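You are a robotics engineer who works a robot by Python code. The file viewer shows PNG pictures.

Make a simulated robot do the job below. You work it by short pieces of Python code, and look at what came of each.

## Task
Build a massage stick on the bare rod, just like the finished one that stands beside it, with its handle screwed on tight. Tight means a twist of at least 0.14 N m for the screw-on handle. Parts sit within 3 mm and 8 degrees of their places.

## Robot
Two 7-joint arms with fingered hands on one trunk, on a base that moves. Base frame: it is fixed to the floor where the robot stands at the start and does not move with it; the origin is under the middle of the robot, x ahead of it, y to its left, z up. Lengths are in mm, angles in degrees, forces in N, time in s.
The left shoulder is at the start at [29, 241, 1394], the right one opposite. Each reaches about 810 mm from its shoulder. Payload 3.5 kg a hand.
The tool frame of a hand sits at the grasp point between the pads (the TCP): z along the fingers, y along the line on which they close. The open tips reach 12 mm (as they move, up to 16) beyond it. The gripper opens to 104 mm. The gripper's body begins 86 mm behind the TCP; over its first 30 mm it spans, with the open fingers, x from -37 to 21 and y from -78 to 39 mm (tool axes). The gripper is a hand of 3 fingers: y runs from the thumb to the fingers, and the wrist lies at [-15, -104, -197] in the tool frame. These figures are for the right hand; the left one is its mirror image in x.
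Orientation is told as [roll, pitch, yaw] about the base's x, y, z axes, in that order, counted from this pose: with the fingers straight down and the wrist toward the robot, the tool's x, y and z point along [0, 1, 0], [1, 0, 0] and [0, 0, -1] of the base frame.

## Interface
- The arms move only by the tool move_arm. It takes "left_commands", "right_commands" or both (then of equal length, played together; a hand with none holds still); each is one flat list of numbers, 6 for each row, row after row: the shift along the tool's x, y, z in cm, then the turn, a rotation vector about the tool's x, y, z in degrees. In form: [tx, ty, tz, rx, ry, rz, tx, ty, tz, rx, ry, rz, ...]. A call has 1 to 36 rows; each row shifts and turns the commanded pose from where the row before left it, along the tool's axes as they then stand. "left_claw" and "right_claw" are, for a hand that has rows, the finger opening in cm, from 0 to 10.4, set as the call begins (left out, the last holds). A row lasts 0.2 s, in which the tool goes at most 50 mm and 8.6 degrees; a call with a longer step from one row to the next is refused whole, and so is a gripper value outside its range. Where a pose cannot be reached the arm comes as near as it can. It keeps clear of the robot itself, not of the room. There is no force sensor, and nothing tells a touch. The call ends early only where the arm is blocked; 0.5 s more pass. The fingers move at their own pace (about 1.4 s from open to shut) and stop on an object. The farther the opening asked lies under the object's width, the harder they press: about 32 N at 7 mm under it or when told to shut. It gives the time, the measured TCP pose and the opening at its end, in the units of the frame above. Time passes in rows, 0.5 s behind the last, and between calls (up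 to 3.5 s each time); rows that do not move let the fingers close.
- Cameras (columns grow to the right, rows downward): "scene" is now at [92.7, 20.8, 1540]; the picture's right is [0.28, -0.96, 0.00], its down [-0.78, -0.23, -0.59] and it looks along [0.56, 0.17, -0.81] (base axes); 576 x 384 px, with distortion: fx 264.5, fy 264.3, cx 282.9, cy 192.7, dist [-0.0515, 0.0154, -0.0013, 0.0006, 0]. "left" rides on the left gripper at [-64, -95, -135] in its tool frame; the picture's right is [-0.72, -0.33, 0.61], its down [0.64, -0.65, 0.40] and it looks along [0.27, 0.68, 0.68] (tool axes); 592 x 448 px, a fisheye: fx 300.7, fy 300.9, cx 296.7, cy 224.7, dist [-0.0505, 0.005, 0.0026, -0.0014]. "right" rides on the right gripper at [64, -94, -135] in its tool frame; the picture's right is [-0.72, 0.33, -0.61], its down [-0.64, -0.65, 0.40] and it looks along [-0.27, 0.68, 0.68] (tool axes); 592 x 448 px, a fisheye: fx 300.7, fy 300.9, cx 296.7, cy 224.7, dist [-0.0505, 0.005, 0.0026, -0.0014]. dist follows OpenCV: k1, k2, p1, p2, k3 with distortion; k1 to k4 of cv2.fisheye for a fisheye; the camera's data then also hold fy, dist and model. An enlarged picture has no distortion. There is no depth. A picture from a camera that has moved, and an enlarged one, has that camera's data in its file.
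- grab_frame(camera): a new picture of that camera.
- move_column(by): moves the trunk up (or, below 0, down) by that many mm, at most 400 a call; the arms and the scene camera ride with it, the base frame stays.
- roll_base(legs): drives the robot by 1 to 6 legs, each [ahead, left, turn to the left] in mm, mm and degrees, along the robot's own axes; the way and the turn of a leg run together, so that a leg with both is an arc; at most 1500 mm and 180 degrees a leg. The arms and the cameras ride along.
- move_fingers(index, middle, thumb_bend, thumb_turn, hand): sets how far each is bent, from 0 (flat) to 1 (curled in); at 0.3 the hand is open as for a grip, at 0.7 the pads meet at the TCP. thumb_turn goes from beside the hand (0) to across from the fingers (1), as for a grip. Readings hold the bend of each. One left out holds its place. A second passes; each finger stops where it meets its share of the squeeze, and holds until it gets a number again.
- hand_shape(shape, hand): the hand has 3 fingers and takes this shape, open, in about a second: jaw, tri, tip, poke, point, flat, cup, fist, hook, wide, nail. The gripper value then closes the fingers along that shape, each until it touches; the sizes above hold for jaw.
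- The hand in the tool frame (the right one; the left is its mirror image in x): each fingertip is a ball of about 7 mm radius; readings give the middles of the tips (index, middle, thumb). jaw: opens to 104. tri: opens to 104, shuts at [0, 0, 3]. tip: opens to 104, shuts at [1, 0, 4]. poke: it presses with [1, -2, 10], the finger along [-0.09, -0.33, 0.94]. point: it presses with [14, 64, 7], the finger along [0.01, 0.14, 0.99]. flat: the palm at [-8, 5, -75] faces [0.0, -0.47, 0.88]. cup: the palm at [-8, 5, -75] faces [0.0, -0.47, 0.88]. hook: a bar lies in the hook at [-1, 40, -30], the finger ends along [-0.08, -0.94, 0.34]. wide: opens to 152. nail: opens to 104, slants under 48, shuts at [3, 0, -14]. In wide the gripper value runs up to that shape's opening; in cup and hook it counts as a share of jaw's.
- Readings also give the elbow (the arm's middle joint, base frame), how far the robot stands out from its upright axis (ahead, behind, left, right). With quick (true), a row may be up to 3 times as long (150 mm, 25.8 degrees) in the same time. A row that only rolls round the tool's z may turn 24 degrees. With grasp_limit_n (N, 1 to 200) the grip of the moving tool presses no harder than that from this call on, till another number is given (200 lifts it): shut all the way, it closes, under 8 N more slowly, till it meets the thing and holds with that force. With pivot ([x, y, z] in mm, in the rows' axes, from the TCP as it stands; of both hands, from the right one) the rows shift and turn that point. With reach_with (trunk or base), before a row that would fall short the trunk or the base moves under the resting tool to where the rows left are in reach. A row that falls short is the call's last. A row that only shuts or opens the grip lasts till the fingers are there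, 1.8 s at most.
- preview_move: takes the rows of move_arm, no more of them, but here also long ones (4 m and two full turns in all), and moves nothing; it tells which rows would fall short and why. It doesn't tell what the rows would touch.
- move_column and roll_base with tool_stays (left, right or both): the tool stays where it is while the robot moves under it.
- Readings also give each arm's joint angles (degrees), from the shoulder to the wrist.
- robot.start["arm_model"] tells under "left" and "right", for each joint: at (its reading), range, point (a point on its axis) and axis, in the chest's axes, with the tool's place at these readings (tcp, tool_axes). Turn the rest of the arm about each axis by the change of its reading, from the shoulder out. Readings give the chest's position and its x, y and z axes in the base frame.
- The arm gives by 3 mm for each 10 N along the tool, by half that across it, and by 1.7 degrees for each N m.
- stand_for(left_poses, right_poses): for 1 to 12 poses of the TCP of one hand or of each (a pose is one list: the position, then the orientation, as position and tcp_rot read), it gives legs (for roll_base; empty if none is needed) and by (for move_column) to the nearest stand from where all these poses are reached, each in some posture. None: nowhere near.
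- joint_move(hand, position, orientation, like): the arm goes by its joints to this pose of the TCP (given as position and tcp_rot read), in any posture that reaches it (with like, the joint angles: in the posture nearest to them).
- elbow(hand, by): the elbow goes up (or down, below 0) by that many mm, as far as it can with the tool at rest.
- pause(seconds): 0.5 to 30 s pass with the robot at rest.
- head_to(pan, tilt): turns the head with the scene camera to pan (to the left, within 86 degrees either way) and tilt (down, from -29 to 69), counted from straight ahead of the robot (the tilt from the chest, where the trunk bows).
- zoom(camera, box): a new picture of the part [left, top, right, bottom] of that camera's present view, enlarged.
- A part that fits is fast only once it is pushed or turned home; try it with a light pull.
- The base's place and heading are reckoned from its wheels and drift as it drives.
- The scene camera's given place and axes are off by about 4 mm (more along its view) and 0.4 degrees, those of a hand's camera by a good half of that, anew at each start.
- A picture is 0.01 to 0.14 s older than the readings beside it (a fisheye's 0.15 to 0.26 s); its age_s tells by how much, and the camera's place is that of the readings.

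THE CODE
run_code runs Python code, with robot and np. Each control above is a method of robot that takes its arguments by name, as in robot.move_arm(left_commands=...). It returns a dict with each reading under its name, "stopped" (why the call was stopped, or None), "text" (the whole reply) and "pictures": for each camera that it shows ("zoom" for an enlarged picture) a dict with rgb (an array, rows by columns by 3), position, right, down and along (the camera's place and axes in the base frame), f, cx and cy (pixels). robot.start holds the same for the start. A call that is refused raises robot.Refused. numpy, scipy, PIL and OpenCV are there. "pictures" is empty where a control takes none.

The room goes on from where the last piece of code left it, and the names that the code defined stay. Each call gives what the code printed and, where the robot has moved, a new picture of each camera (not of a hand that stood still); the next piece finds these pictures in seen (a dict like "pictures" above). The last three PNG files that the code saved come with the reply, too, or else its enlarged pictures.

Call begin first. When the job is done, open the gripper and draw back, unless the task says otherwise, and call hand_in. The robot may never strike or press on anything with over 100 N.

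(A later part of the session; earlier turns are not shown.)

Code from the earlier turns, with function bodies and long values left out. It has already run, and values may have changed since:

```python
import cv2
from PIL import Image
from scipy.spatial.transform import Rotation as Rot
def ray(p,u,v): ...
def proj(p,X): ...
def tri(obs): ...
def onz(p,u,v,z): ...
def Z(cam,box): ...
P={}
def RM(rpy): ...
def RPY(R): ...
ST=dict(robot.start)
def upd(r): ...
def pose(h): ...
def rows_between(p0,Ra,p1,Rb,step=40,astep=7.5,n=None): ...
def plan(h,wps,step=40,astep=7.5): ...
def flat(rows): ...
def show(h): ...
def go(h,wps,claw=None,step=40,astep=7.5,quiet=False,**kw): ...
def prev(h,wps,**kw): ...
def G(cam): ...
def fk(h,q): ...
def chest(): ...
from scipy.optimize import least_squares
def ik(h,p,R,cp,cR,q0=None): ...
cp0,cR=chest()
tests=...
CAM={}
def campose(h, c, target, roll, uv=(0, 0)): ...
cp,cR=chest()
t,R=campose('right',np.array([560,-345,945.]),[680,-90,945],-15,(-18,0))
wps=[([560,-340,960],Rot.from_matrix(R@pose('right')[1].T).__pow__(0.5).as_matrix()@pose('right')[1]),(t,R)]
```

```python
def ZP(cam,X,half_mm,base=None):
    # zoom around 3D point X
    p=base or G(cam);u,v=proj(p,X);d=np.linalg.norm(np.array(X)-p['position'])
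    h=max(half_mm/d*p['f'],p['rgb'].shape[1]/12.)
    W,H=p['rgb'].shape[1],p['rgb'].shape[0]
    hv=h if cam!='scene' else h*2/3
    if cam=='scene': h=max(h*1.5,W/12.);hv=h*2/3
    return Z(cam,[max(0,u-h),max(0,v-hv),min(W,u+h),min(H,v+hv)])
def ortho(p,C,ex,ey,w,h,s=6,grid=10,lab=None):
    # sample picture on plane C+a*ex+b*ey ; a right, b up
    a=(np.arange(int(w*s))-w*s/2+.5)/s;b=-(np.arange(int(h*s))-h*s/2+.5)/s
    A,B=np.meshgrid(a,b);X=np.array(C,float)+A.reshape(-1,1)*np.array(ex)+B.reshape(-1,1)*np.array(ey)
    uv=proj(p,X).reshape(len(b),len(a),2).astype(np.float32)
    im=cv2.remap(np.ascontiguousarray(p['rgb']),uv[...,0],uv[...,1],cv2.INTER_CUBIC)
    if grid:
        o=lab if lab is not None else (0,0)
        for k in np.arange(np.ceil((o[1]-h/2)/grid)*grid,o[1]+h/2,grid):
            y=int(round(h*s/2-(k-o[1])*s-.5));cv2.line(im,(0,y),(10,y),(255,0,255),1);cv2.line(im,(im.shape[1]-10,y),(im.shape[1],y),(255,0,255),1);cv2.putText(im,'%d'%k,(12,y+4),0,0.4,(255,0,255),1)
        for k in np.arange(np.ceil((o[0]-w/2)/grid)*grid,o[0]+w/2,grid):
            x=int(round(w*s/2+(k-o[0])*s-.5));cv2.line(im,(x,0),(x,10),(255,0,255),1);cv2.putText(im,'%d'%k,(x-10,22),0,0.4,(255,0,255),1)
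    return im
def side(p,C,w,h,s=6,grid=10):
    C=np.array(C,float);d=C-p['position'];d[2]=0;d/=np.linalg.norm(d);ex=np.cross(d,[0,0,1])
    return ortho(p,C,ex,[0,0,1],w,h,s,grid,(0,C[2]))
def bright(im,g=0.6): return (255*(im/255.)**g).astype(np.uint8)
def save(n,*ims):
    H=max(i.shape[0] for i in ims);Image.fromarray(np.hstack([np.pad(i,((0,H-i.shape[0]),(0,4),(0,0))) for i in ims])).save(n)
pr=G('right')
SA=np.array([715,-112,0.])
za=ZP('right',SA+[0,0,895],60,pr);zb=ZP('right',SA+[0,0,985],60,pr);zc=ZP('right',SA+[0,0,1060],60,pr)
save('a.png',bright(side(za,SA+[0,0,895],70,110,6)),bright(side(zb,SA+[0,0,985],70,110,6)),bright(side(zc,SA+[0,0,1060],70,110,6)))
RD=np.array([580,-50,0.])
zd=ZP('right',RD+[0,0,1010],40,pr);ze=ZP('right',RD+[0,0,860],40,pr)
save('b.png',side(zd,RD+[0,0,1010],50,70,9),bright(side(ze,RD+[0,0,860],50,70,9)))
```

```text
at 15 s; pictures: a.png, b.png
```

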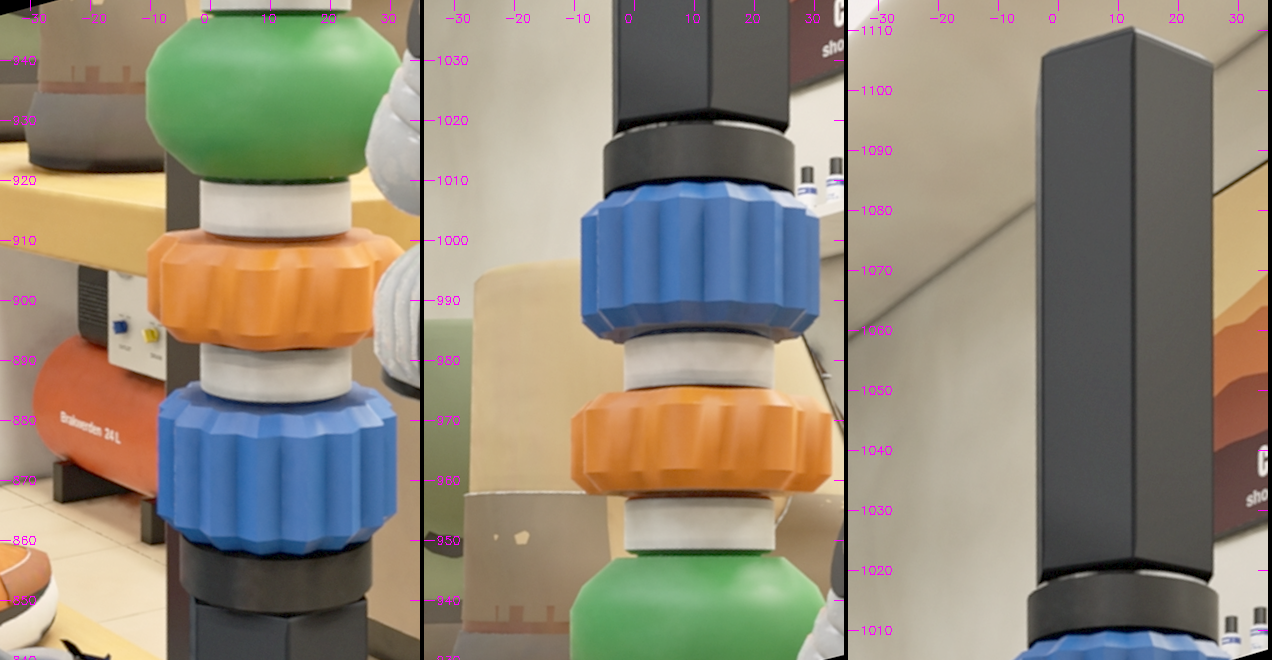

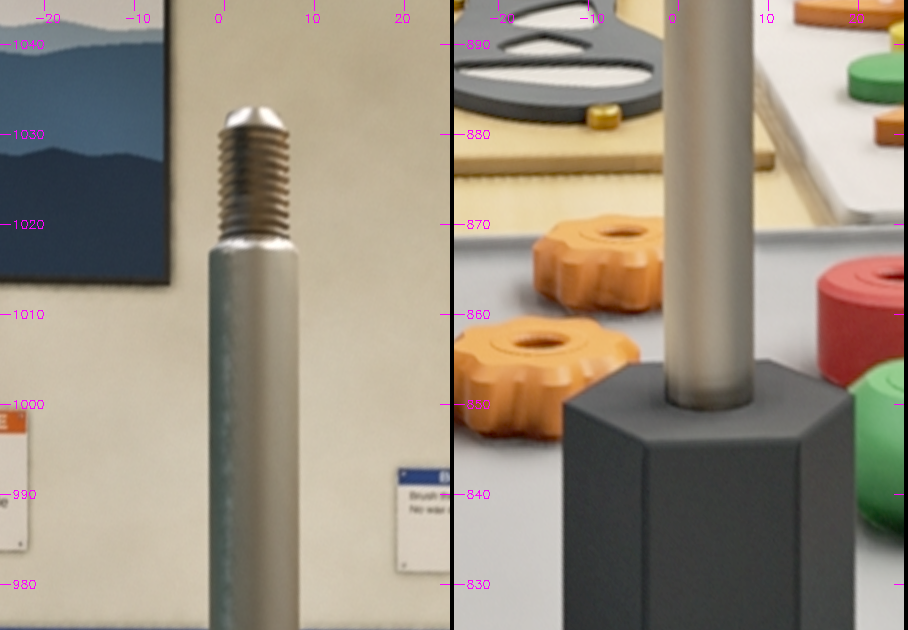

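```python
go('left',[([600,170,930],[0,0,-10])])
pl=G('left')
def top(p,C,w=60,s=6,grid=10):
    # plan view: right = -y, up = +x
    C=np.array(C,float);return ortho(p,C,[0,-1,0],[1,0,0],w,w,s,grid,(-C[1],C[0]))
ims=[]
for k in ['w2','blueA','green']:
    z=ZP('left',P[k],35,pl);ims.append(top(z,P[k],60,7))
save('a.png',*ims)
```

```text
left [601.1, 169.6, 927.9] [-0.2, 0.3, -9.9] w 103.7 j [44.4, 34.0, -33.4, 115.8, 32.6, -90.9, 33.3] t 16.7
at 17 s; pictures: scene, left, a.png
```

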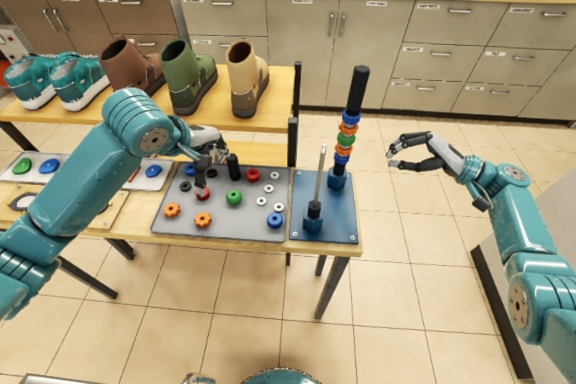

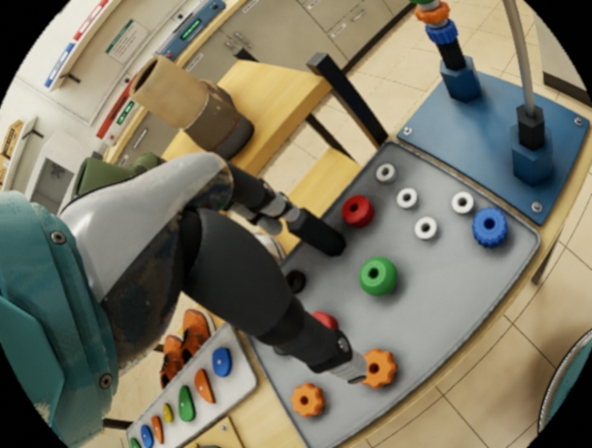

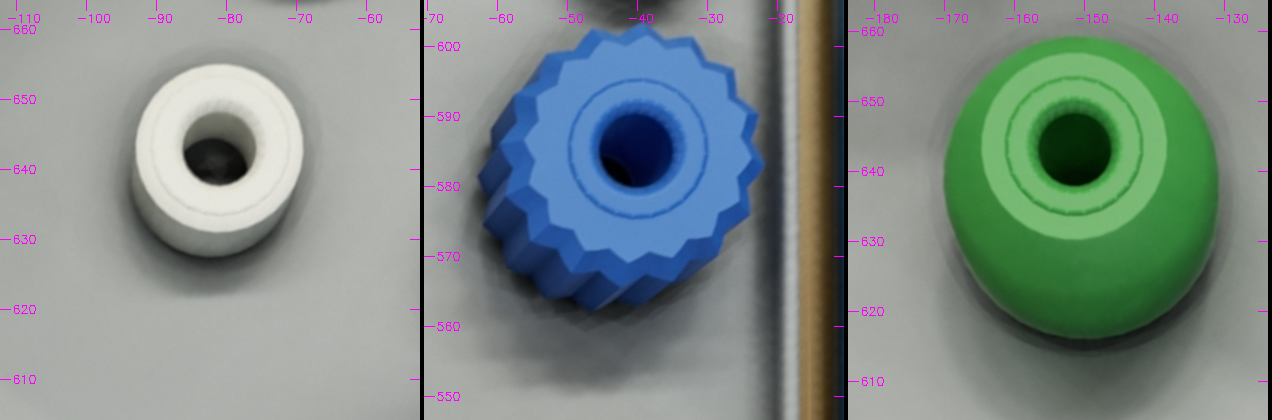

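```python
from scipy import ndimage as ndi
def fitc(p,X,radii,search=12,s=6,ret=False):
    w=2*(search+max(radii)+3)
    im=ortho(p,X,[0,-1,0],[1,0,0],w,w,s,0).astype(np.float32)
    g=[ndi.gaussian_filter(np.log(im[...,c]+12),1.0,order=o) for c in range(3) for o in((0,1),(1,0))]
    gx=np.stack(g[0::2]);gy=np.stack(g[1::2]);n=im.shape[0]
    sc=np.zeros((n,n),np.float32)
    th=np.linspace(0,2*np.pi,48,endpoint=False)
    for t in th:
        gr=np.sqrt(((gx*np.cos(t)+gy*np.sin(t))**2).sum(0));gt=np.sqrt(((-gx*np.sin(t)+gy*np.cos(t))**2).sum(0))
        e=np.sqrt(np.maximum(gr-gt,0)).astype(np.float32)
        for r in radii:
            M=np.float32([[1,0,-r*s*np.cos(t)],[0,1,-r*s*np.sin(t)]]);sc+=cv2.warpAffine(e,M,(n,n))
    c=n/2-.5;yy,xx=np.mgrid[:n,:n];sc[np.hypot(xx-c,yy-c)>search*s]=0
    y,x=np.unravel_index(np.argmax(ndi.gaussian_filter(sc,1)),sc.shape)
    Y=np.array(X,float)+np.array([-(y-c)/s,-(x-c)/s,0])
    if ret:
        im=im.astype(np.uint8).copy()
        for r in radii: cv2.circle(im,(int(x),int(y)),int(r*s),(255,0,255),1)
        return Y,im
    return Y
RAD={'w':[12,6.8],'blu':[9.7,6.8],'gre':[9.7,13.2,6.8],'orA':[9.7,6.8],'orB':[9.7,6.8],'red':[9.7,6.8],'blk':[15.3,6.8]}
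def rad(k): return [v for a,v in RAD.items() if k.startswith(a)][0]
OBS=[]
def observe(keys,cam='left',search=12):
    pl=G(cam);ims=[];t,R=pose(cam)
    for k in keys:
        z=ZP(cam,P[k],35,pl);Y,im=fitc(z,P[k],rad(k),search,ret=True);u,v=proj(z,Y)
        OBS.append(dict(k=k,cam=cam,p=z,uv=(u,v),t=t,R=R));print(k,Y);ims.append(cv2.resize(im,(200,200),interpolation=cv2.INTER_AREA))
    return np.hstack(ims)
for k in P: P[k]=P[k]+[8,-2,0]
rowsim=[observe(['w1','w2','w3','w4','blueA','green','orB'])]
go('left',[([560,150,900],[0,0,-60])])
rowsim.append(observe(['w1','w2','w3','w4','blueA','green','orA']))
save('a.png',np.vstack(rowsim))
```

```text
w1 [627.6  35.  785.6]
w2 [643.1  80.9 785.1]
w3 [684.4  67.4 787.1]
w4 [733.3  56.7 786.8]
blueA [585.6  39.8 796.3]
green [643.4 151.4 802.8]
orB [592.5 297.2 796.4]
left [560.2, 150.9, 902.0] [0.7, -0.1, -60.1] w 103.7 j [43.3, 41.2, -34.6, 109.5, 66.7, -76.0, -17.6] t 18.5
w1 [618.6  36.8 785.6]
w2 [635.2  82.4 785.1]
w3 [675.9  68.6 787.1]
w4 [723.6  57.1 786.8]
blueA [577.2  41.8 796.3]
green [650.2 146.1 802.8]
orA [566.9 217.1 795. ]
at 18 s; pictures: scene, left, a.png
```

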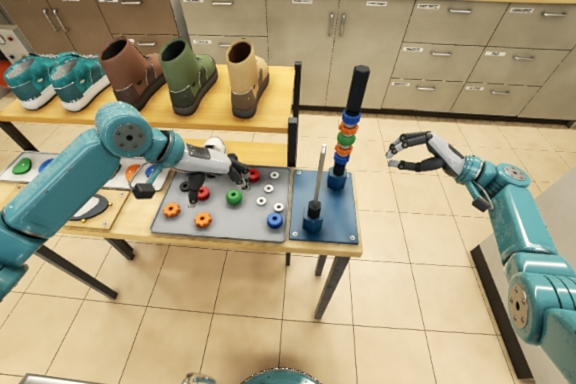

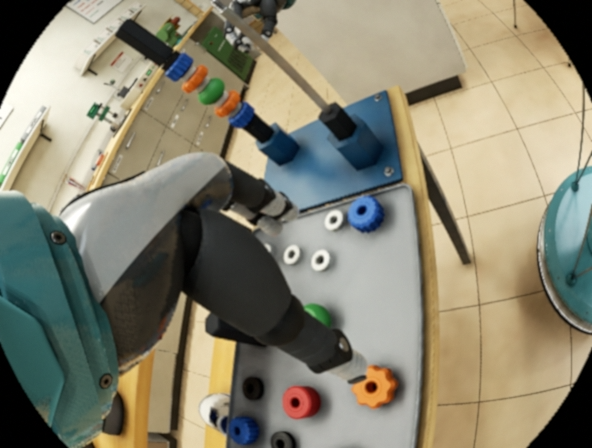

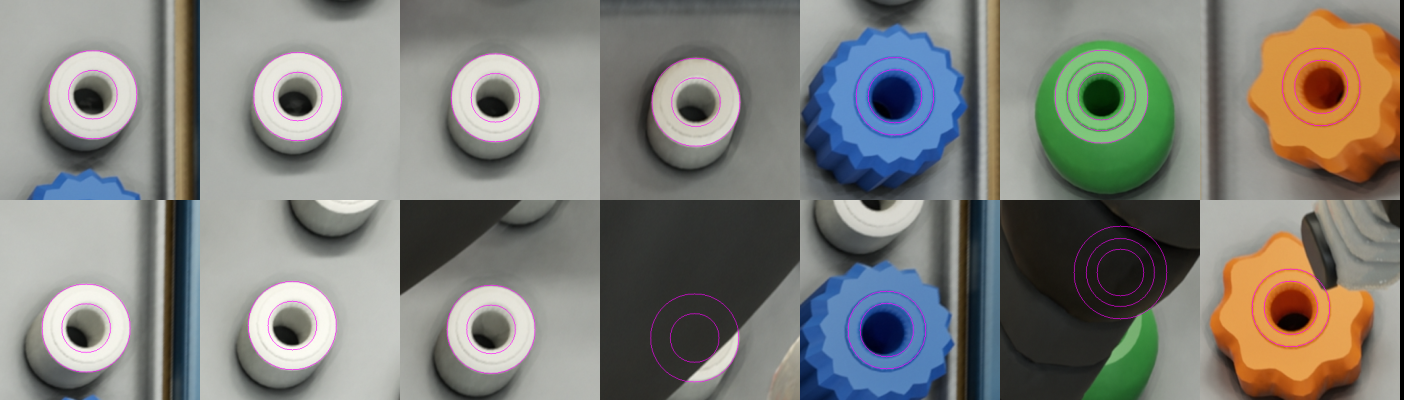

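```python
OBS=[o for i,o in enumerate(OBS) if i not in(10,12)]
upd(robot.pause(seconds=1.5));show('left')
a=observe(['w1','w2','blueA'])
print(OBS[-1]['p']['position'],OBS[-1]['p']['along']*100,OBS[7]['p']['position'],OBS[7]['p']['along']*100)
go('left',[([600,170,930],[0,0,-10])])
upd(robot.pause(seconds=1.5));show('left')
b=observe(['w1','w2','blueA'])
print(OBS[-1]['p']['position'],OBS[-1]['p']['along']*100,OBS[0]['p']['position'],OBS[0]['p']['along']*100)
```

```text
left [560.2, 150.7, 901.9] [0.5, -0.1, -59.9] w 103.7 j [43.4, 41.1, -34.6, 109.4, 66.7, -76.1, -17.5] t 20.0
w1 [621.3  38.5 785.6]
w2 [637.1  84.2 785.1]
blueA [579.9  42.4 796.3]
[ 456.4  199.8 1037.7] [ 57.9 -45.8 -67.5] [ 456.2  200.1 1037.6] [ 58.  -45.9 -67.4]
left [600.2, 168.6, 929.7] [-0.4, 0.2, -9.8] w 103.7 j [44.6, 34.3, -33.9, 116.0, 32.8, -90.7, 34.0] t 21.7
left [600.0, 168.5, 929.6] [-0.3, 0.2, -10.0] w 103.7 j [44.6, 34.4, -33.9, 116.0, 32.9, -90.7, 33.8] t 23.2
w1 [625.3  34.5 785.6]
w2 [640.7  80.4 785.1]
blueA [583.6  39.1 796.3]
[ 495.9  121.  1064.4] [ 71.7  14.3 -68.2] [ 497.4  123.4 1064. ] [ 71.8  14.5 -68.1]
at 23 s; pictures: scene, left, 068_zoom.png, 069_zoom.png, 070_zoom.png
```

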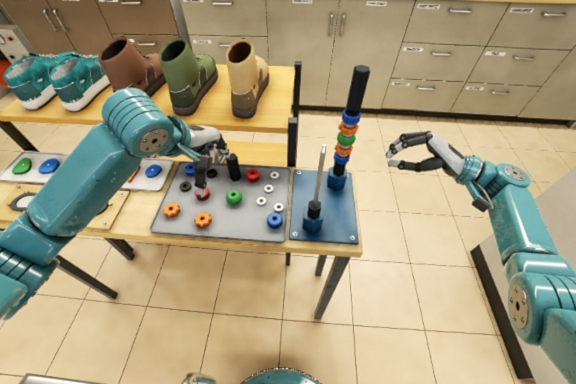

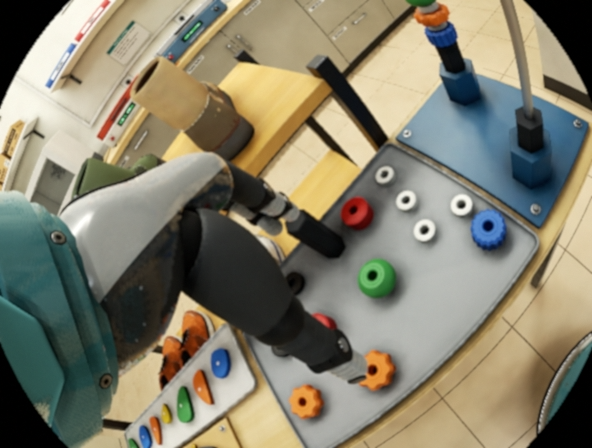

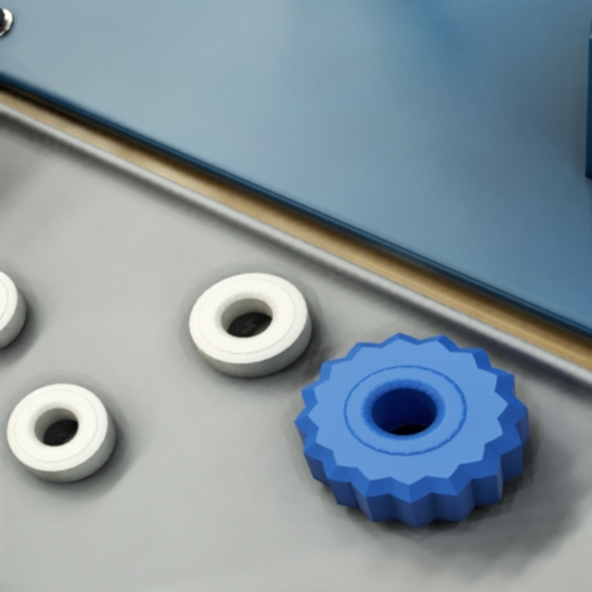

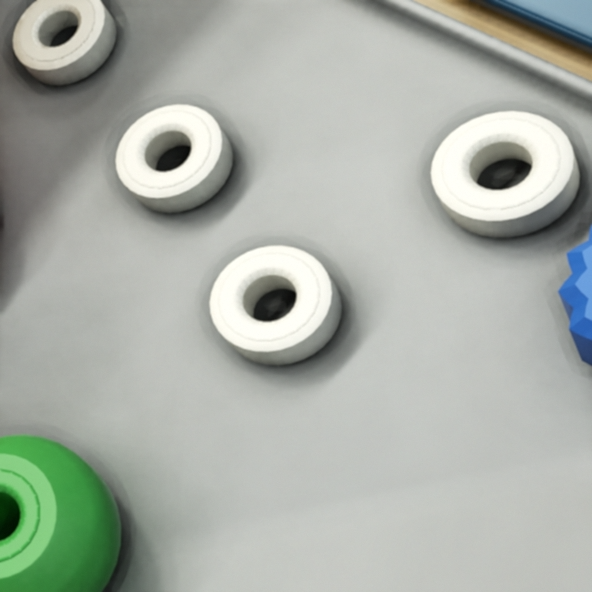

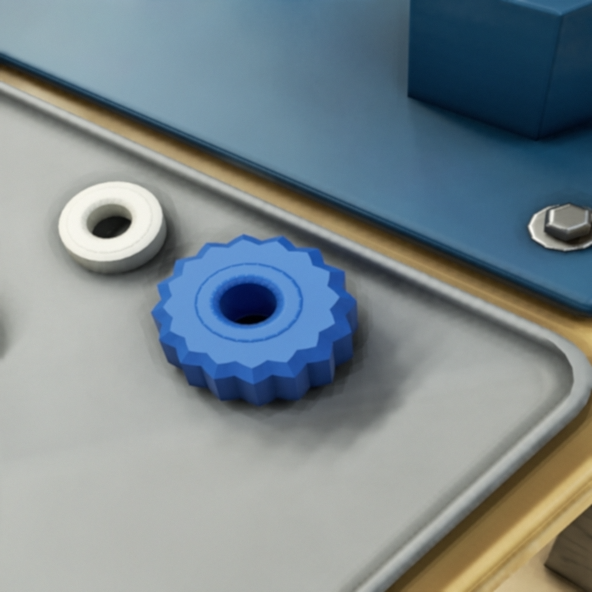

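```python
OBS=OBS[12:]
for k in P: P[k]=P[k]+[2,-2,-8]
def settle(t=1.0): upd(robot.pause(seconds=t))
def visible(k,cam='left'):
    p=dict(position=pose(cam)[0]+pose(cam)[1]@CAM[cam][0]);C=pose(cam)[1]@CAM[cam][1]
    p.update(right=C[:,0],down=C[:,1],along=C[:,2],f=300.7,fy=300.9,cx=296.7,cy=224.7,dist=[-0.0505,0.005,0.0026,-0.0014],model='fisheye')
    u,v=proj(p,P[k])
    poly=np.array([[0,150],[180,135],[235,145],[310,205],[290,265],[375,355],[375,390],[330,385],[190,300],[100,448],[0,448]],np.float32)
    return 50<u<540 and 50<v<398 and cv2.pointPolygonTest(poly,(float(u),float(v)),True)<-14
ims=[]
keys=[k for k in P if k!='handle']
for pos,rpy in [([600,170,930],[0,0,-10]),([640,260,900],[0,0,20]),([690,290,920],[0,10,-20]),([600,310,880],[0,0,0]),([590,140,880],[0,-15,-20]),([700,190,960],[0,15,-45]),([610,110,950],[0,0,-80])]:
    go('left',[(pos,rpy)],quiet=True);settle(1.2);show('left')
    ks=[k for k in keys if visible(k)]
    im=observe(ks,search=10);im=cv2.resize(im,None,fx=.55,fy=.55,interpolation=cv2.INTER_AREA);ims.append(np.pad(im,((0,0),(0,1430-im.shape[1]),(0,0))))
save('a.png',np.vstack(ims))
```

```text
left [600.9, 170.2, 929.6] [0.4, -0.2, -10.1] w 103.7 j [44.6, 34.6, -34.1, 116.4, 32.4, -90.7, 33.8] t 25.0
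blueA [586.1  38.9 788.3]
green [646.6 154.4 794.8]
redB [726.4 117.2 793.2]
w1 [629.5  34.  777.6]
w2 [645.6  81.5 777.1]
w3 [687.9  67.6 779.1]
w4 [738.3  56.7 778.8]
left [638.7, 260.4, 900.2] [-0.2, 0.2, 19.7] w 103.7 j [42.4, 34.4, -29.8, 105.4, 19.5, -92.7, 49.2] t 27.7
blueB [737.9 297.9 789.5]
orA [575.1 218.6 787. ]
green [648.2 154.6 794.8]
redA [654.  242.  791.5]
redB [727.9 118.  793.2]
blkA [675.3 295.3 784.5]
blkB [730.2 236.8 783.7]
w4 [739.6  57.4 778.8]
left [688.8, 291.3, 920.5] [0.0, 10.0, -19.7] w 103.7 j [60.2, 35.2, -31.5, 75.1, 51.1, -83.2, -3.1] t 30.5
blueB [738.2 299.2 789.5]
orA [575.3 221.5 787. ]
orB [595.5 307.1 788.4]
green [648.6 157.2 794.8]
redA [654.4 244.3 791.5]
redB [728.9 121.  793.2]
blkA [674.7 299.7 784.5]
blkB [728.8 240.  783.7]
w1 [631.3  36.2 777.6]
w2 [646.9  83.9 777.1]
w3 [690.3  70.9 779.1]
w4 [740.1  59.9 778.8]
left [602.0, 310.9, 880.2] [0.0, 0.2, -0.3] w 103.7 j [30.1, 49.1, -21.6, 110.0, 37.7, -74.9, 29.7] t 32.7
blueB [734.9 298.9 789.5]
orA [571.9 221.6 787. ]
orB [592.8 308.7 788.4]
green [644.6 157.2 794.8]
redA [650.5 244.3 791.5]
redB [723.4 121.5 793.2]
blkA [670.7 298.8 784.5]
blkB [724.5 240.3 783.7]
w2 [643.2  84.7 777.1]
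w3 [685.1  72.1 779.1]
w4 [734.4  61.1 778.8]
left [589.3, 139.4, 878.2] [-0.1, -14.9, -19.9] w 103.7 j [27.1, 36.2, -33.3, 121.0, 20.6, -64.8, 28.2] t 35.4
blueA [585.7  38.3 788.3]
blueB [735.7 295.9 789.5]
redA [650.2 239.6 791.5]
redB [722.6 116.  793.2]
blkA [667.3 290.5 784.5]
w1 [627.8  33.7 777.6]
w2 [643.7  80.7 777.1]
w3 [685.3  66.9 779.1]
w4 [734.8  56.2 778.8]
left [700.6, 188.1, 961.6] [0.2, 14.8, -45.0] w 103.7 j [74.8, 23.0, -42.4, 62.9, 59.2, -89.5, -20.1] t 38.3
blueA [585.4  38.8 788.3]
orA [573.8 219.5 787. ]
green [647.1 154.9 794.8]
redA [653.2 243.  791.5]
redB [727.9 118.2 793.2]
blkA [676.2 297.7 784.5]
w1 [629.5  34.  777.6]
w2 [645.2  81.5 777.1]
w3 [688.9  68.1 779.1]
w4 [738.9  57.1 778.8]
left [607.9, 111.1, 950.3] [-0.1, 0.4, -79.8] w 103.7 j [60.8, 28.2, -38.2, 87.8, 77.3, -87.6, -39.0] t 41.0
blueA [583.6  39.6 788.3]
orA [570.8 220.  787. ]
w1 [627.   35.2 777.6]
w2 [642.9  82.4 777.1]
at 41 s; pictures: scene, left, a.png
```

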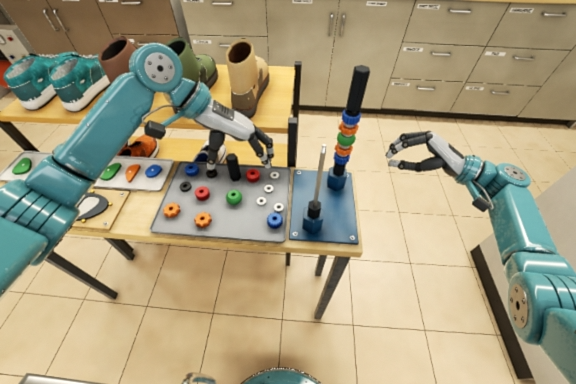

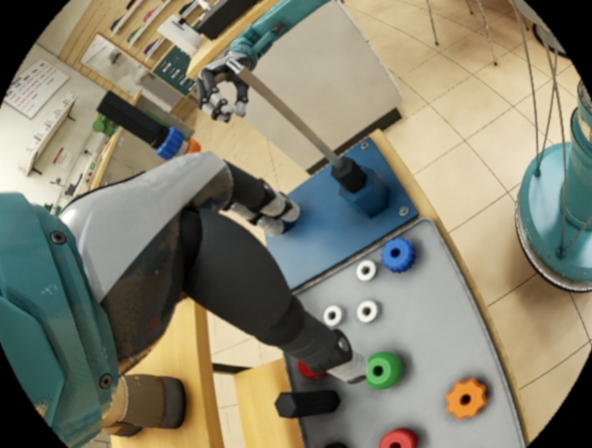

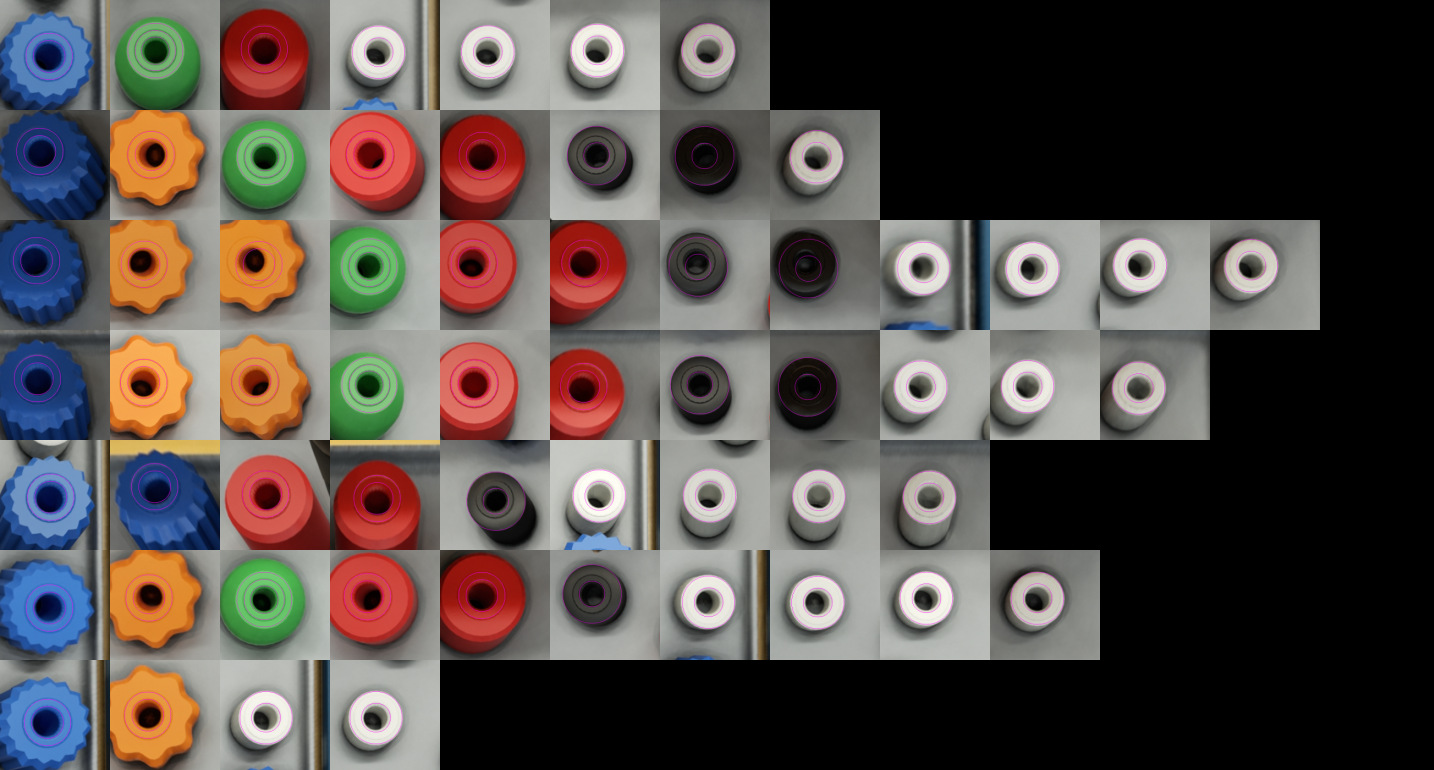

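```python
def corr(p,d):
    C=np.stack([p['right'],p['down'],p['along']],1);q=dict(p)
    q['position']=np.array(p['position'])+C@d[:3]
    C2=C@Rot.from_rotvec(np.radians(d[3:6])).as_matrix();q.update(right=C2[:,0],down=C2[:,1],along=C2[:,2]);return q
def BA(obs,pv=(0.4,0.1)):
    ks=sorted({o['k'] for o in obs});vs=[]
    for o in obs:
        key=tuple(np.round(o['p']['position'],2))
        if key not in vs: vs.append(key)
        o['v']=vs.index(key)
    def f(x):
        d=x[:6];X=x[6:6+3*len(ks)].reshape(-1,3);V=x[6+3*len(ks):].reshape(-1,6);res=[]
        for o in obs:
            q=corr(o['p'],d+V[o['v']]);c,r=ray(q,*o['uv']);e=X[ks.index(o['k'])]-c;e=e-r*(e@r)
            res+=list(e/(0.25 if not o['k'].startswith('blk') else 1.0))
        return np.r_[res,d[:3]/2.0,d[3:]/0.25,(V/np.array([pv[0]]*3+[pv[1]]*3)).ravel()]
    x0=np.r_[np.zeros(6),np.array([P[k] for k in ks]).ravel(),np.zeros(6*len(vs))]
    s=least_squares(f,x0,loss='soft_l1');cov=np.linalg.inv(s.jac.T@s.jac);sd=np.sqrt(np.diag(cov))
    print('d',np.round(s.x[:6],2).tolist(),np.round(sd[:6],2).tolist(),'rms',np.sqrt(np.mean(s.fun[:3*len(obs)]**2))*.25)
    X=s.x[6:6+3*len(ks)].reshape(-1,3)
    for i,k in enumerate(ks): print(k,X[i],sd[6+3*i:9+3*i])
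    print(np.round(s.x[6+3*len(ks):].reshape(-1,6),2).tolist())
    return s.x[:6],dict(zip(ks,X))
DL,PB=BA(OBS)
```

```text
d [-1.73, 0.63, -1.6, -0.13, -0.05, -0.06] [1.23, 1.08, 1.41, 0.18, 0.14, 0.16] rms 0.12077385180752322
blkA [678.6 303.2 773.9] [1.2 1.1 2.5]
blkB [732.7 241.1 777. ] [2.3 1.1 3.5]
blueA [586.4  38.7 786.8] [0.8 0.8 1.8]
blueB [739.3 301.7 786.8] [1.  1.  2.1]
green [648.7 155.9 790.3] [0.6 0.7 1.9]
orA [573.6 221.7 781.4] [0.5 0.6 2. ]
orB [594.2 310.5 785. ] [0.7 1.1 2.2]
redA [654.7 245.6 786.6] [0.6 0.7 1.9]
redB [732.  118.2 786.7] [0.9 0.9 1.9]
w1 [631.   33.2 773.7] [0.8 0.9 1.9]
w2 [647.   81.6 773.5] [0.8 0.8 1.9]
w3 [691.9  67.2 773.2] [0.9 0.9 1.9]
w4 [743.   56.2 773.2] [1.1 1.  2. ]
[[0.08, 0.33, 0.01, -0.15, 0.02, 0.01], [-0.22, 0.34, 0.03, -0.07, -0.1, 0.07], [0.26, -0.24, 0.08, 0.03, 0.13, -0.04], [-0.15, 0.07, 0.27, 0.01, -0.03, 0.05], [0.03, -0.03, -0.76, 0.02, 0.09, 0.03], [0.03, -0.25, 0.03, 0.07, -0.02, -0.19], [0.12, -0.06, -0.46, -0.03, 0.04, -0.03], [0.01, -0.03, 0.18, 0.0, -0.03, -0.02], [-0.25, -0.02, 0.09, 0.03, -0.08, 0.03]]
at 41 s; pictures: none, as the robot has not moved
```

```python
P.update(PB)
DC={'left':DL,'right':np.zeros(6),'scene':np.zeros(6)}
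def G(cam): return corr(robot.grab_frame(camera=cam)['pictures'][cam],DC[cam])
def Z(cam,box): return corr(robot.zoom(camera=cam,box=[float(b) for b in box])['pictures']['zoom'],DC[cam])
RD=np.array([586,-52,0.]);RV=[];ims=[]
for pos,rpy in [([610,110,1000],[0,0,-80]),([570,30,1085],[0,0,-75]),([580,-10,1085],[0,0,-35]),([590,0,1085],[0,0,0])]:
    go('left',[(pos,rpy)],quiet=True);settle(1.2);show('left')
    z=ZP('left',RD+[0,0,1015],35);RV.append(z);ims.append(side(z,RD+[0,0,1015],36,60,9))
save('a.png',*ims)
```

```text
left [611.2, 110.8, 998.6] [-0.1, 0.0, -80.3] w 103.7 j [66.2, 27.4, -36.8, 87.5, 79.9, -92.2, -36.3] t 43.0
left [569.9, 29.7, 1085.4] [-0.1, -0.5, -74.8] w 103.7 j [75.2, 19.2, -38.7, 97.6, 77.1, -96.6, -11.3] t 45.5
left [579.8, -11.0, 1085.2] [0.2, 0.0, -35.1] w 103.7 j [77.6, 13.0, -47.0, 105.2, 51.2, -101.2, 32.7] t 48.3
left [590.5, 0.9, 1085.6] [0.0, 0.0, 0.2] w 103.7 j [90.9, 13.6, -64.5, 103.5, 49.3, -108.5, 73.1] t 50.9
at 51 s; pictures: scene, left, a.png
```

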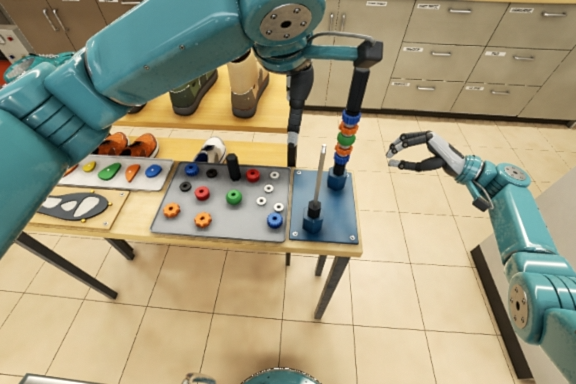

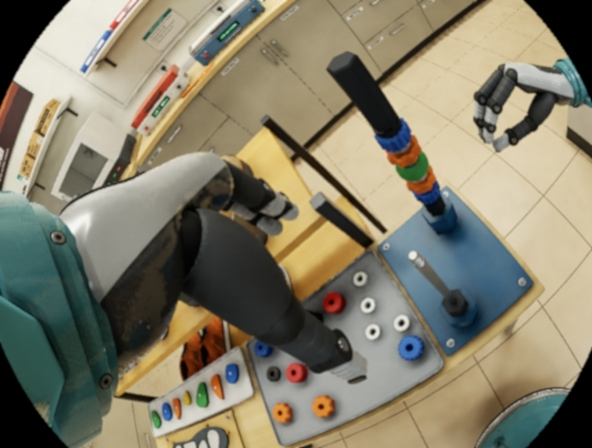

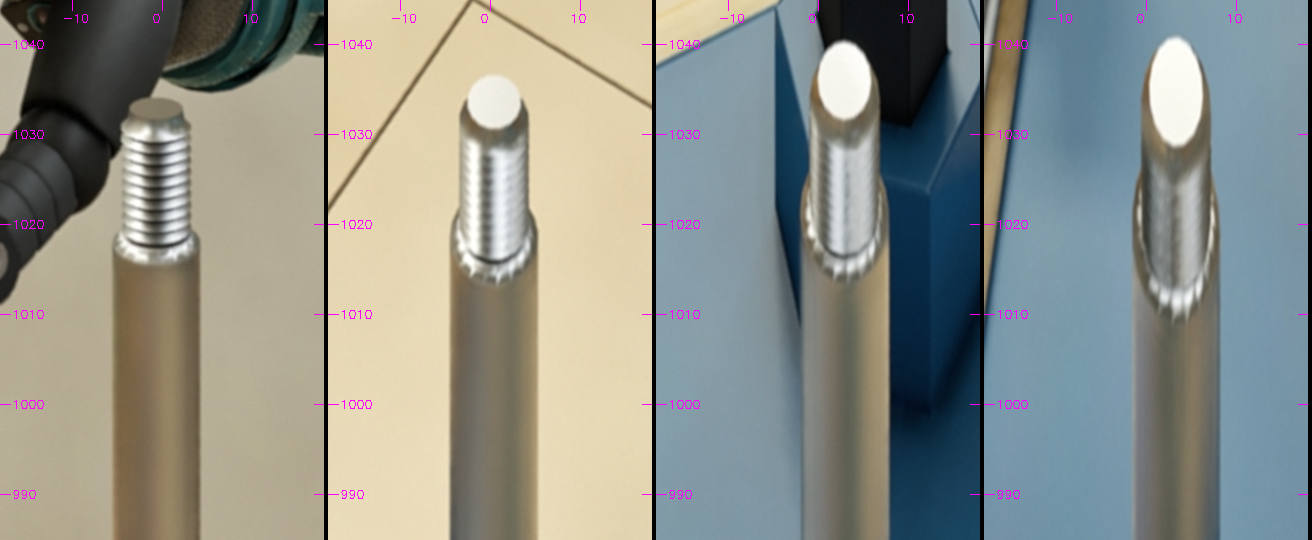

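```python
def side_pt(p,C,a,z):
    C=np.array(C,float);d=C-p['position'];d[2]=0;d/=np.linalg.norm(d);ex=np.cross(d,[0,0,1]);X=C+a*ex;X[2]=z;return X
px=[(156,108),(494-328,101),(844-656,80),(1176-984,91)]
o=[]
for p,(x,y) in zip(RV,px):
    X=side_pt(p,RD+[0,0,1015],(x+.5-162)/9,1015+(270-y-.5)/9);o.append((p,*proj(p,X)))
TIP,e=tri(o);print(TIP,e)
cp,cR=chest()
for c in([585,-270,1035],[585,-300,1035]):
  for roll in range(-90,60,30):
   for uv in [(-30,0),(-30,-15)]:
    t,R=campose('right',np.array(c,float),TIP,roll,uv)
    q,e,m=ik('right',t,R,cp,cR,ST['right_joint angles'])
    print(c,roll,uv,t,RPY(R),round(e),round(m),q, 'wrist',t+R@[-15,-104,-197])
```

```text
[ 587.6  -55.3 1031.3] [0.3, 0.9, 0.7, 0.5]
[585, -270, 1035] -90 (-30, 0) [ 621.4 -116.2 1114.6] [-74.7 -38.1 145.3] 0 31 [  48.8   17.2   -6.6   79.7  120.1  -84.1 -112.4] wrist [ 616.4 -339.1 1102.8]
[585, -270, 1035] -90 (-30, -15) [ 659.6 -130.8 1114.9] [-74.9 -37.9 130.4] 0 39 [  45.    15.7   -1.9   85.7  109.9  -73.3 -110.5] wrist [ 597.2 -344.9 1102.9]
[585, -270, 1035] -60 (-30, 0) [ 657.9 -117.2 1086.4] [-41.3 -59.2 119. ] 0 33 [ 52.8  15.1  -7.2  67.1 116.8 -81.7 -90.5] wrist [ 645.4 -339.9 1077.8]
[585, -270, 1035] -60 (-30, -15) [ 691.  -132.  1067.4] [-36.9 -52.2 102.3] 0 40 [ 50.   17.4  -7.3  74.  106.1 -71.  -87.2] wrist [ 628.7 -345.5 1087.5]
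[585, -270, 1035] -30 (-30, 0) [ 675.4 -118.1 1043.6] [ 20.6 -60.4  63.6] 0 36 [ 53.9  13.9  -8.   57.4 112.6 -79.4 -68.6] wrist [ 658.  -340.7 1041.6]
[585, -270, 1035] -30 (-30, -15) [ 694.4 -133.  1010.6] [ 10.8 -48.7  64.1] 0 42 [ 53.   18.6 -13.2  63.5 103.8 -71.6 -64.8] wrist [ 648.3 -346.3 1058.3]
[585, -270, 1035] 0 (-30, 0) [ 669.2 -118.8  997.9] [ 56.7 -40.2  34.5] 0 38 [ 51.2  14.5  -9.9  54.9 108.9 -76.6 -43.8] wrist [ 650.8 -341.3 1003.9]
[585, -270, 1035] 0 (-30, -15) [ 669.  -133.6  959.7] [ 42.4 -30.6  42.8] 0 41 [ 53.1  20.5 -19.7  57.8 103.8 -73.8 -41.5] wrist [ 650.7 -346.9 1023.2]
[585, -270, 1035] 30 (-30, 0) [ 640.9 -119.1  961.3] [ 73.8 -14.2  25.9] 0 40 [ 44.8  17.4 -13.2  60.9 106.3 -74.  -14.4] wrist [ 625.7 -341.4  975. ]
[585, -270, 1035] 30 (-30, -15) [ 621.5 -133.6  928.3] [62.6 -7.3 35.5] 0 38 [ 49.9  24.1 -26.4  59.5 106.7 -76.7 -15.6] wrist [ 635.2 -347.2  991.7]
[585, -300, 1035] -90 (-30, 0) [ 621.2 -146.3 1115. ] [-74.8 -38.1 145.5] 0 28 [  49.1   20.    -4.9   77.6  122.8  -87.1 -112.9] wrist [ 616.5 -369.2 1102.7]
[585, -300, 1035] -90 (-30, -15) [ 659.4 -160.9 1115.2] [-75.  -38.  130.6] 0 38 [  45.3   17.9    0.9   83.6  112.1  -76.8 -111.2] wrist [ 597.3 -375.  1102.8]
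[585, -300, 1035] -60 (-30, 0) [ 657.7 -147.2 1086.7] [-41.4 -59.3 119.1] 0 30 [ 53.4  17.8  -5.9  64.7 118.9 -85.  -91.1] wrist [ 645.5 -369.9 1077.6]
[585, -300, 1035] -60 (-30, -15) [ 690.8 -161.9 1067.7] [-36.9 -52.3 102.4] 0 40 [ 50.5  19.6  -5.1  71.6 108.2 -74.5 -88.5] wrist [ 628.8 -375.6 1087.3]
[585, -300, 1035] -30 (-30, 0) [ 675.2 -148.  1043.9] [ 20.7 -60.5  63.6] 0 32 [ 54.9  16.5  -6.8  54.6 114.3 -82.8 -69.5] wrist [ 658.1 -370.6 1041.4]
[585, -300, 1035] -30 (-30, -15) [ 694.2 -162.8 1010.9] [ 10.9 -48.8  64.1] 0 40 [ 53.7  21.  -11.7  60.8 105.8 -74.9 -66.7] wrist [ 648.4 -376.2 1058.1]
[585, -300, 1035] 0 (-30, 0) [ 668.9 -148.6  998.2] [ 56.8 -40.2  34.5] 0 35 [ 52.2  17.   -8.6  51.9 110.5 -80.1 -45.1] wrist [ 650.9 -371.1 1003.8]
[585, -300, 1035] 0 (-30, -15) [ 668.8 -163.3  960. ] [ 42.5 -30.7  42.9] 0 38 [ 54.   22.9 -18.9  54.8 106.  -76.9 -43.8] wrist [ 650.8 -376.8 1023.1]
[585, -300, 1035] 30 (-30, 0) [ 640.6 -148.9  961.7] [ 74.  -14.3  25.9] 0 38 [ 45.5  19.8 -11.9  58.3 108.2 -77.3 -16.1] wrist [ 625.8 -371.3  974.8]
[585, -300, 1035] 30 (-30, -15) [ 621.3 -163.3  928.6] [62.7 -7.4 35.6] 0 35 [ 50.8  26.5 -26.1  56.6 109.2 -79.6 -18.2] wrist [ 635.3 -377.1  991.5]
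at 51 s; pictures: none, as the robot has not moved
```

```python
t,R=campose('right',np.array([587.6,-320,1035.]),TIP,10,(-28,-8));print(t,RPY(R))
go('right',[([665,-215,945],None),(t,R)])
go('left',[([587.6,-55.3,1065],[0,0,-34])],claw=3.0);settle(1.2);show('left');print(ST['left_fingertips'])
z=ZP('right',TIP+[0,0,50],80)
save('a.png',side(z,TIP+[0,0,50],150,150,5))
z=ZP('right',TIP+[0,0,10],30)
save('b.png',side(z,TIP+[0,0,15],70,70,9))
```

```text
[ 653.7 -171.7  964.6] [ 56.6 -27.5  37.8]
right [652.8, -171.8, 964.6] [56.7, -27.0, 37.7] w 5.5 j [53.7, 21.0, -13.7, 49.2, 107.3, -84.2, -37.5] t 52.3
left [588.6, -54.4, 1065.4] [-0.1, -0.3, -34.2] w 32.3 j [89.4, 14.2, -66.7, 99.3, 58.0, -85.7, 43.9] t 53.8
left [588.6, -54.7, 1065.4] [-0.1, -0.3, -34.0] w 31.7 j [89.4, 14.1, -66.7, 99.3, 57.9, -85.8, 44.0] t 55.0
[[-5.7, 22.4, 4.3], [10.8, 21.6, 4.2], [0.0, -22.6, 2.9]]
at 55 s; pictures: scene, right, left, a.png, b.png
```

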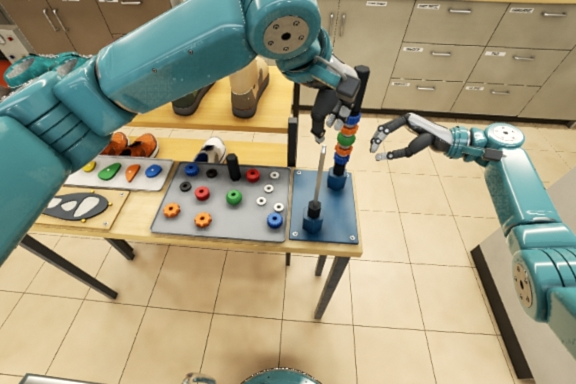

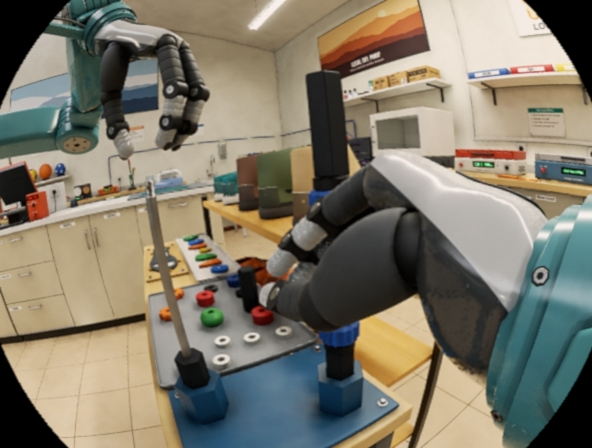

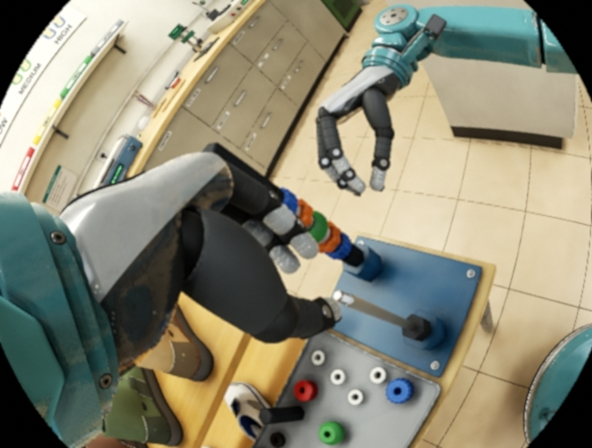

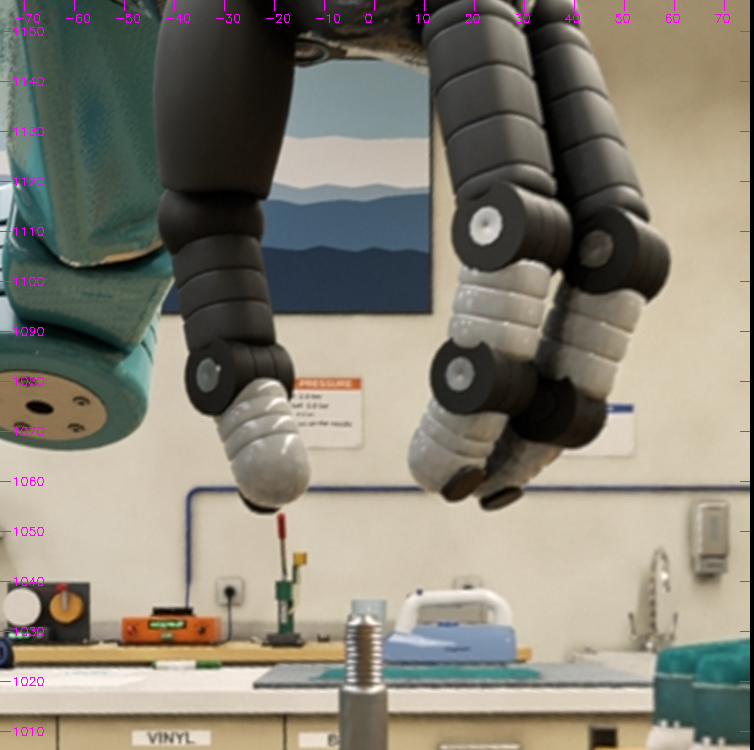

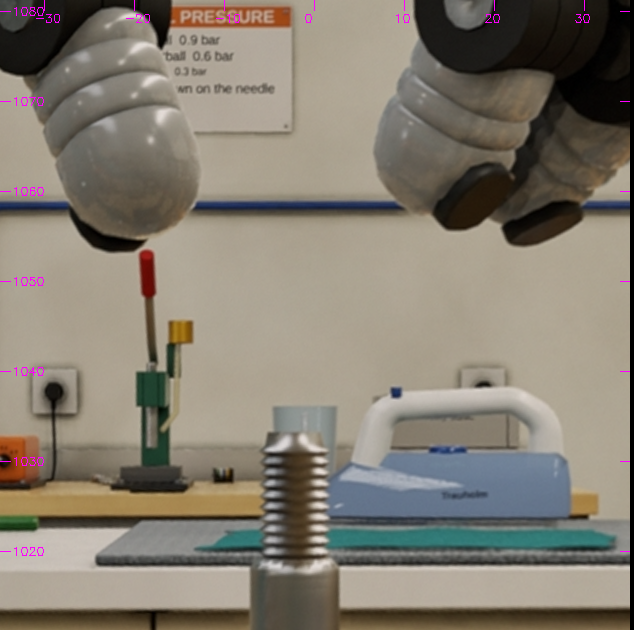

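```python
go('left',[([590,60,1065],[0,0,-30]),([580,150,920],[0,0,-10])],claw=4.4);settle(1.2)
za=ZP('left',[620,30,770],90)
go('left',[([650,330,890],[0,0,-20])]);settle(1.2)
zb=ZP('left',[690,290,770],100)
save('a.png',top(za,[620,30,770],160,4),bright(top(zb,[690,290,770],160,4),.7))
```

```text
left [579.7, 150.2, 919.4] [0.0, 0.3, -10.5] w 44.2 j [65.2, 47.5, -65.8, 120.0, 40.4, -78.6, 56.3] t 56.9
left [649.9, 331.3, 890.7] [0.2, 0.1, -19.8] w 44.2 j [63.8, 61.8, -62.5, 90.8, 70.0, -50.4, 7.3] t 59.6
at 61 s; pictures: scene, left, a.png
```

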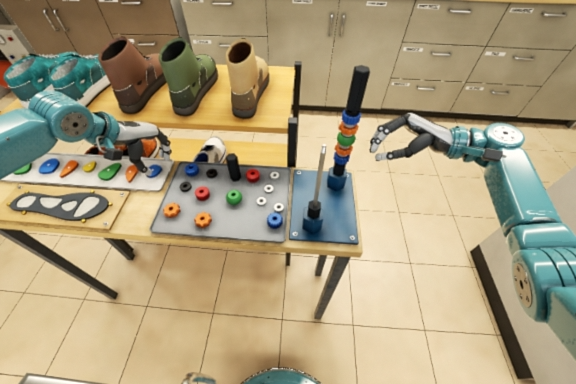

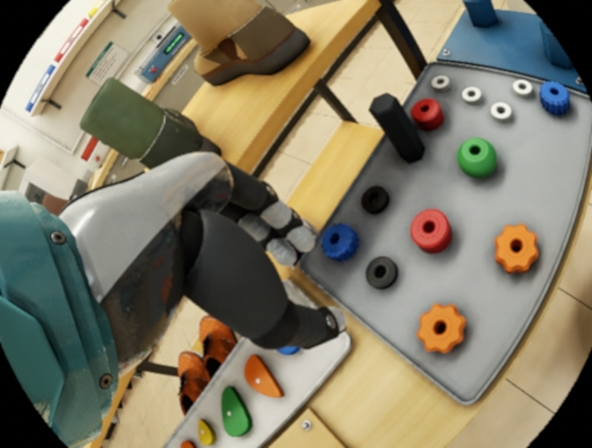

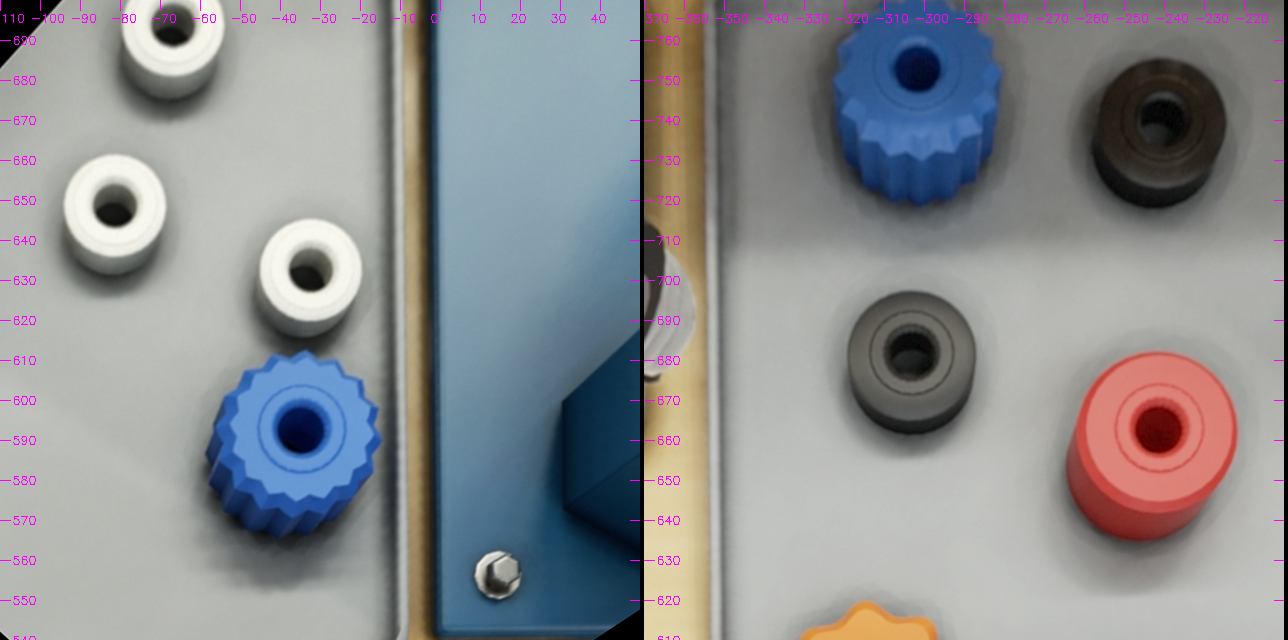

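```python
def tcp_for(X,yaw,z,off=(2.5,0.7)):
    R=RM([0,0,yaw]);t=np.array(X,float)-R[:,0]*off[0]-R[:,1]*off[1];t[2]=z;return t
def fine(h,t,rpy,tol=0.6,n=3,**kw):
    for i in range(n):
        go(h,[(t,rpy)],quiet=True,**kw);settle(0.6)
        p,R=pose(h);Rt=RM(rpy) if np.size(rpy)==3 else rpy
        if np.linalg.norm(p-t)<tol and np.degrees(Rot.from_matrix(R.T@Rt).magnitude())<0.35: break
    show(h)
def tips(h='left'):
    p,R=pose(h);return np.array([p+R@np.array(f) for f in ST[h+'_fingertips']])
t=tcp_for(P['blkA'],-60,800)
go('left',[(t+[0,0,50],[0,0,-60])]);fine('left',t,[0,0,-60]);settle(0.6)
z=ZP('left',P['blkA']+[0,0,8],50)
Y,im=fitc(z,P['blkA'],[15.6,10,6.8],6,ret=True);print(Y,tips())
save('a.png',z['rgb'],im)
```

```text
left [674.1, 302.8, 850.9] [-0.1, 0.2, -60.1] w 44.2 j [67.4, 44.0, -60.1, 56.8, 99.8, -63.7, -61.1] t 62.4
left [675.8, 302.7, 798.7] [0.1, 0.4, -60.0] w 44.2 j [63.9, 38.8, -58.8, 47.2, 100.1, -60.9, -68.9] t 65.8
[673.4 304.9 773.9] [[684.4 275.7 794.9]
 [699.6 283.7 793.9]
 [661.6 329.4 795.9]]
at 66 s; pictures: scene, left, a.png
```

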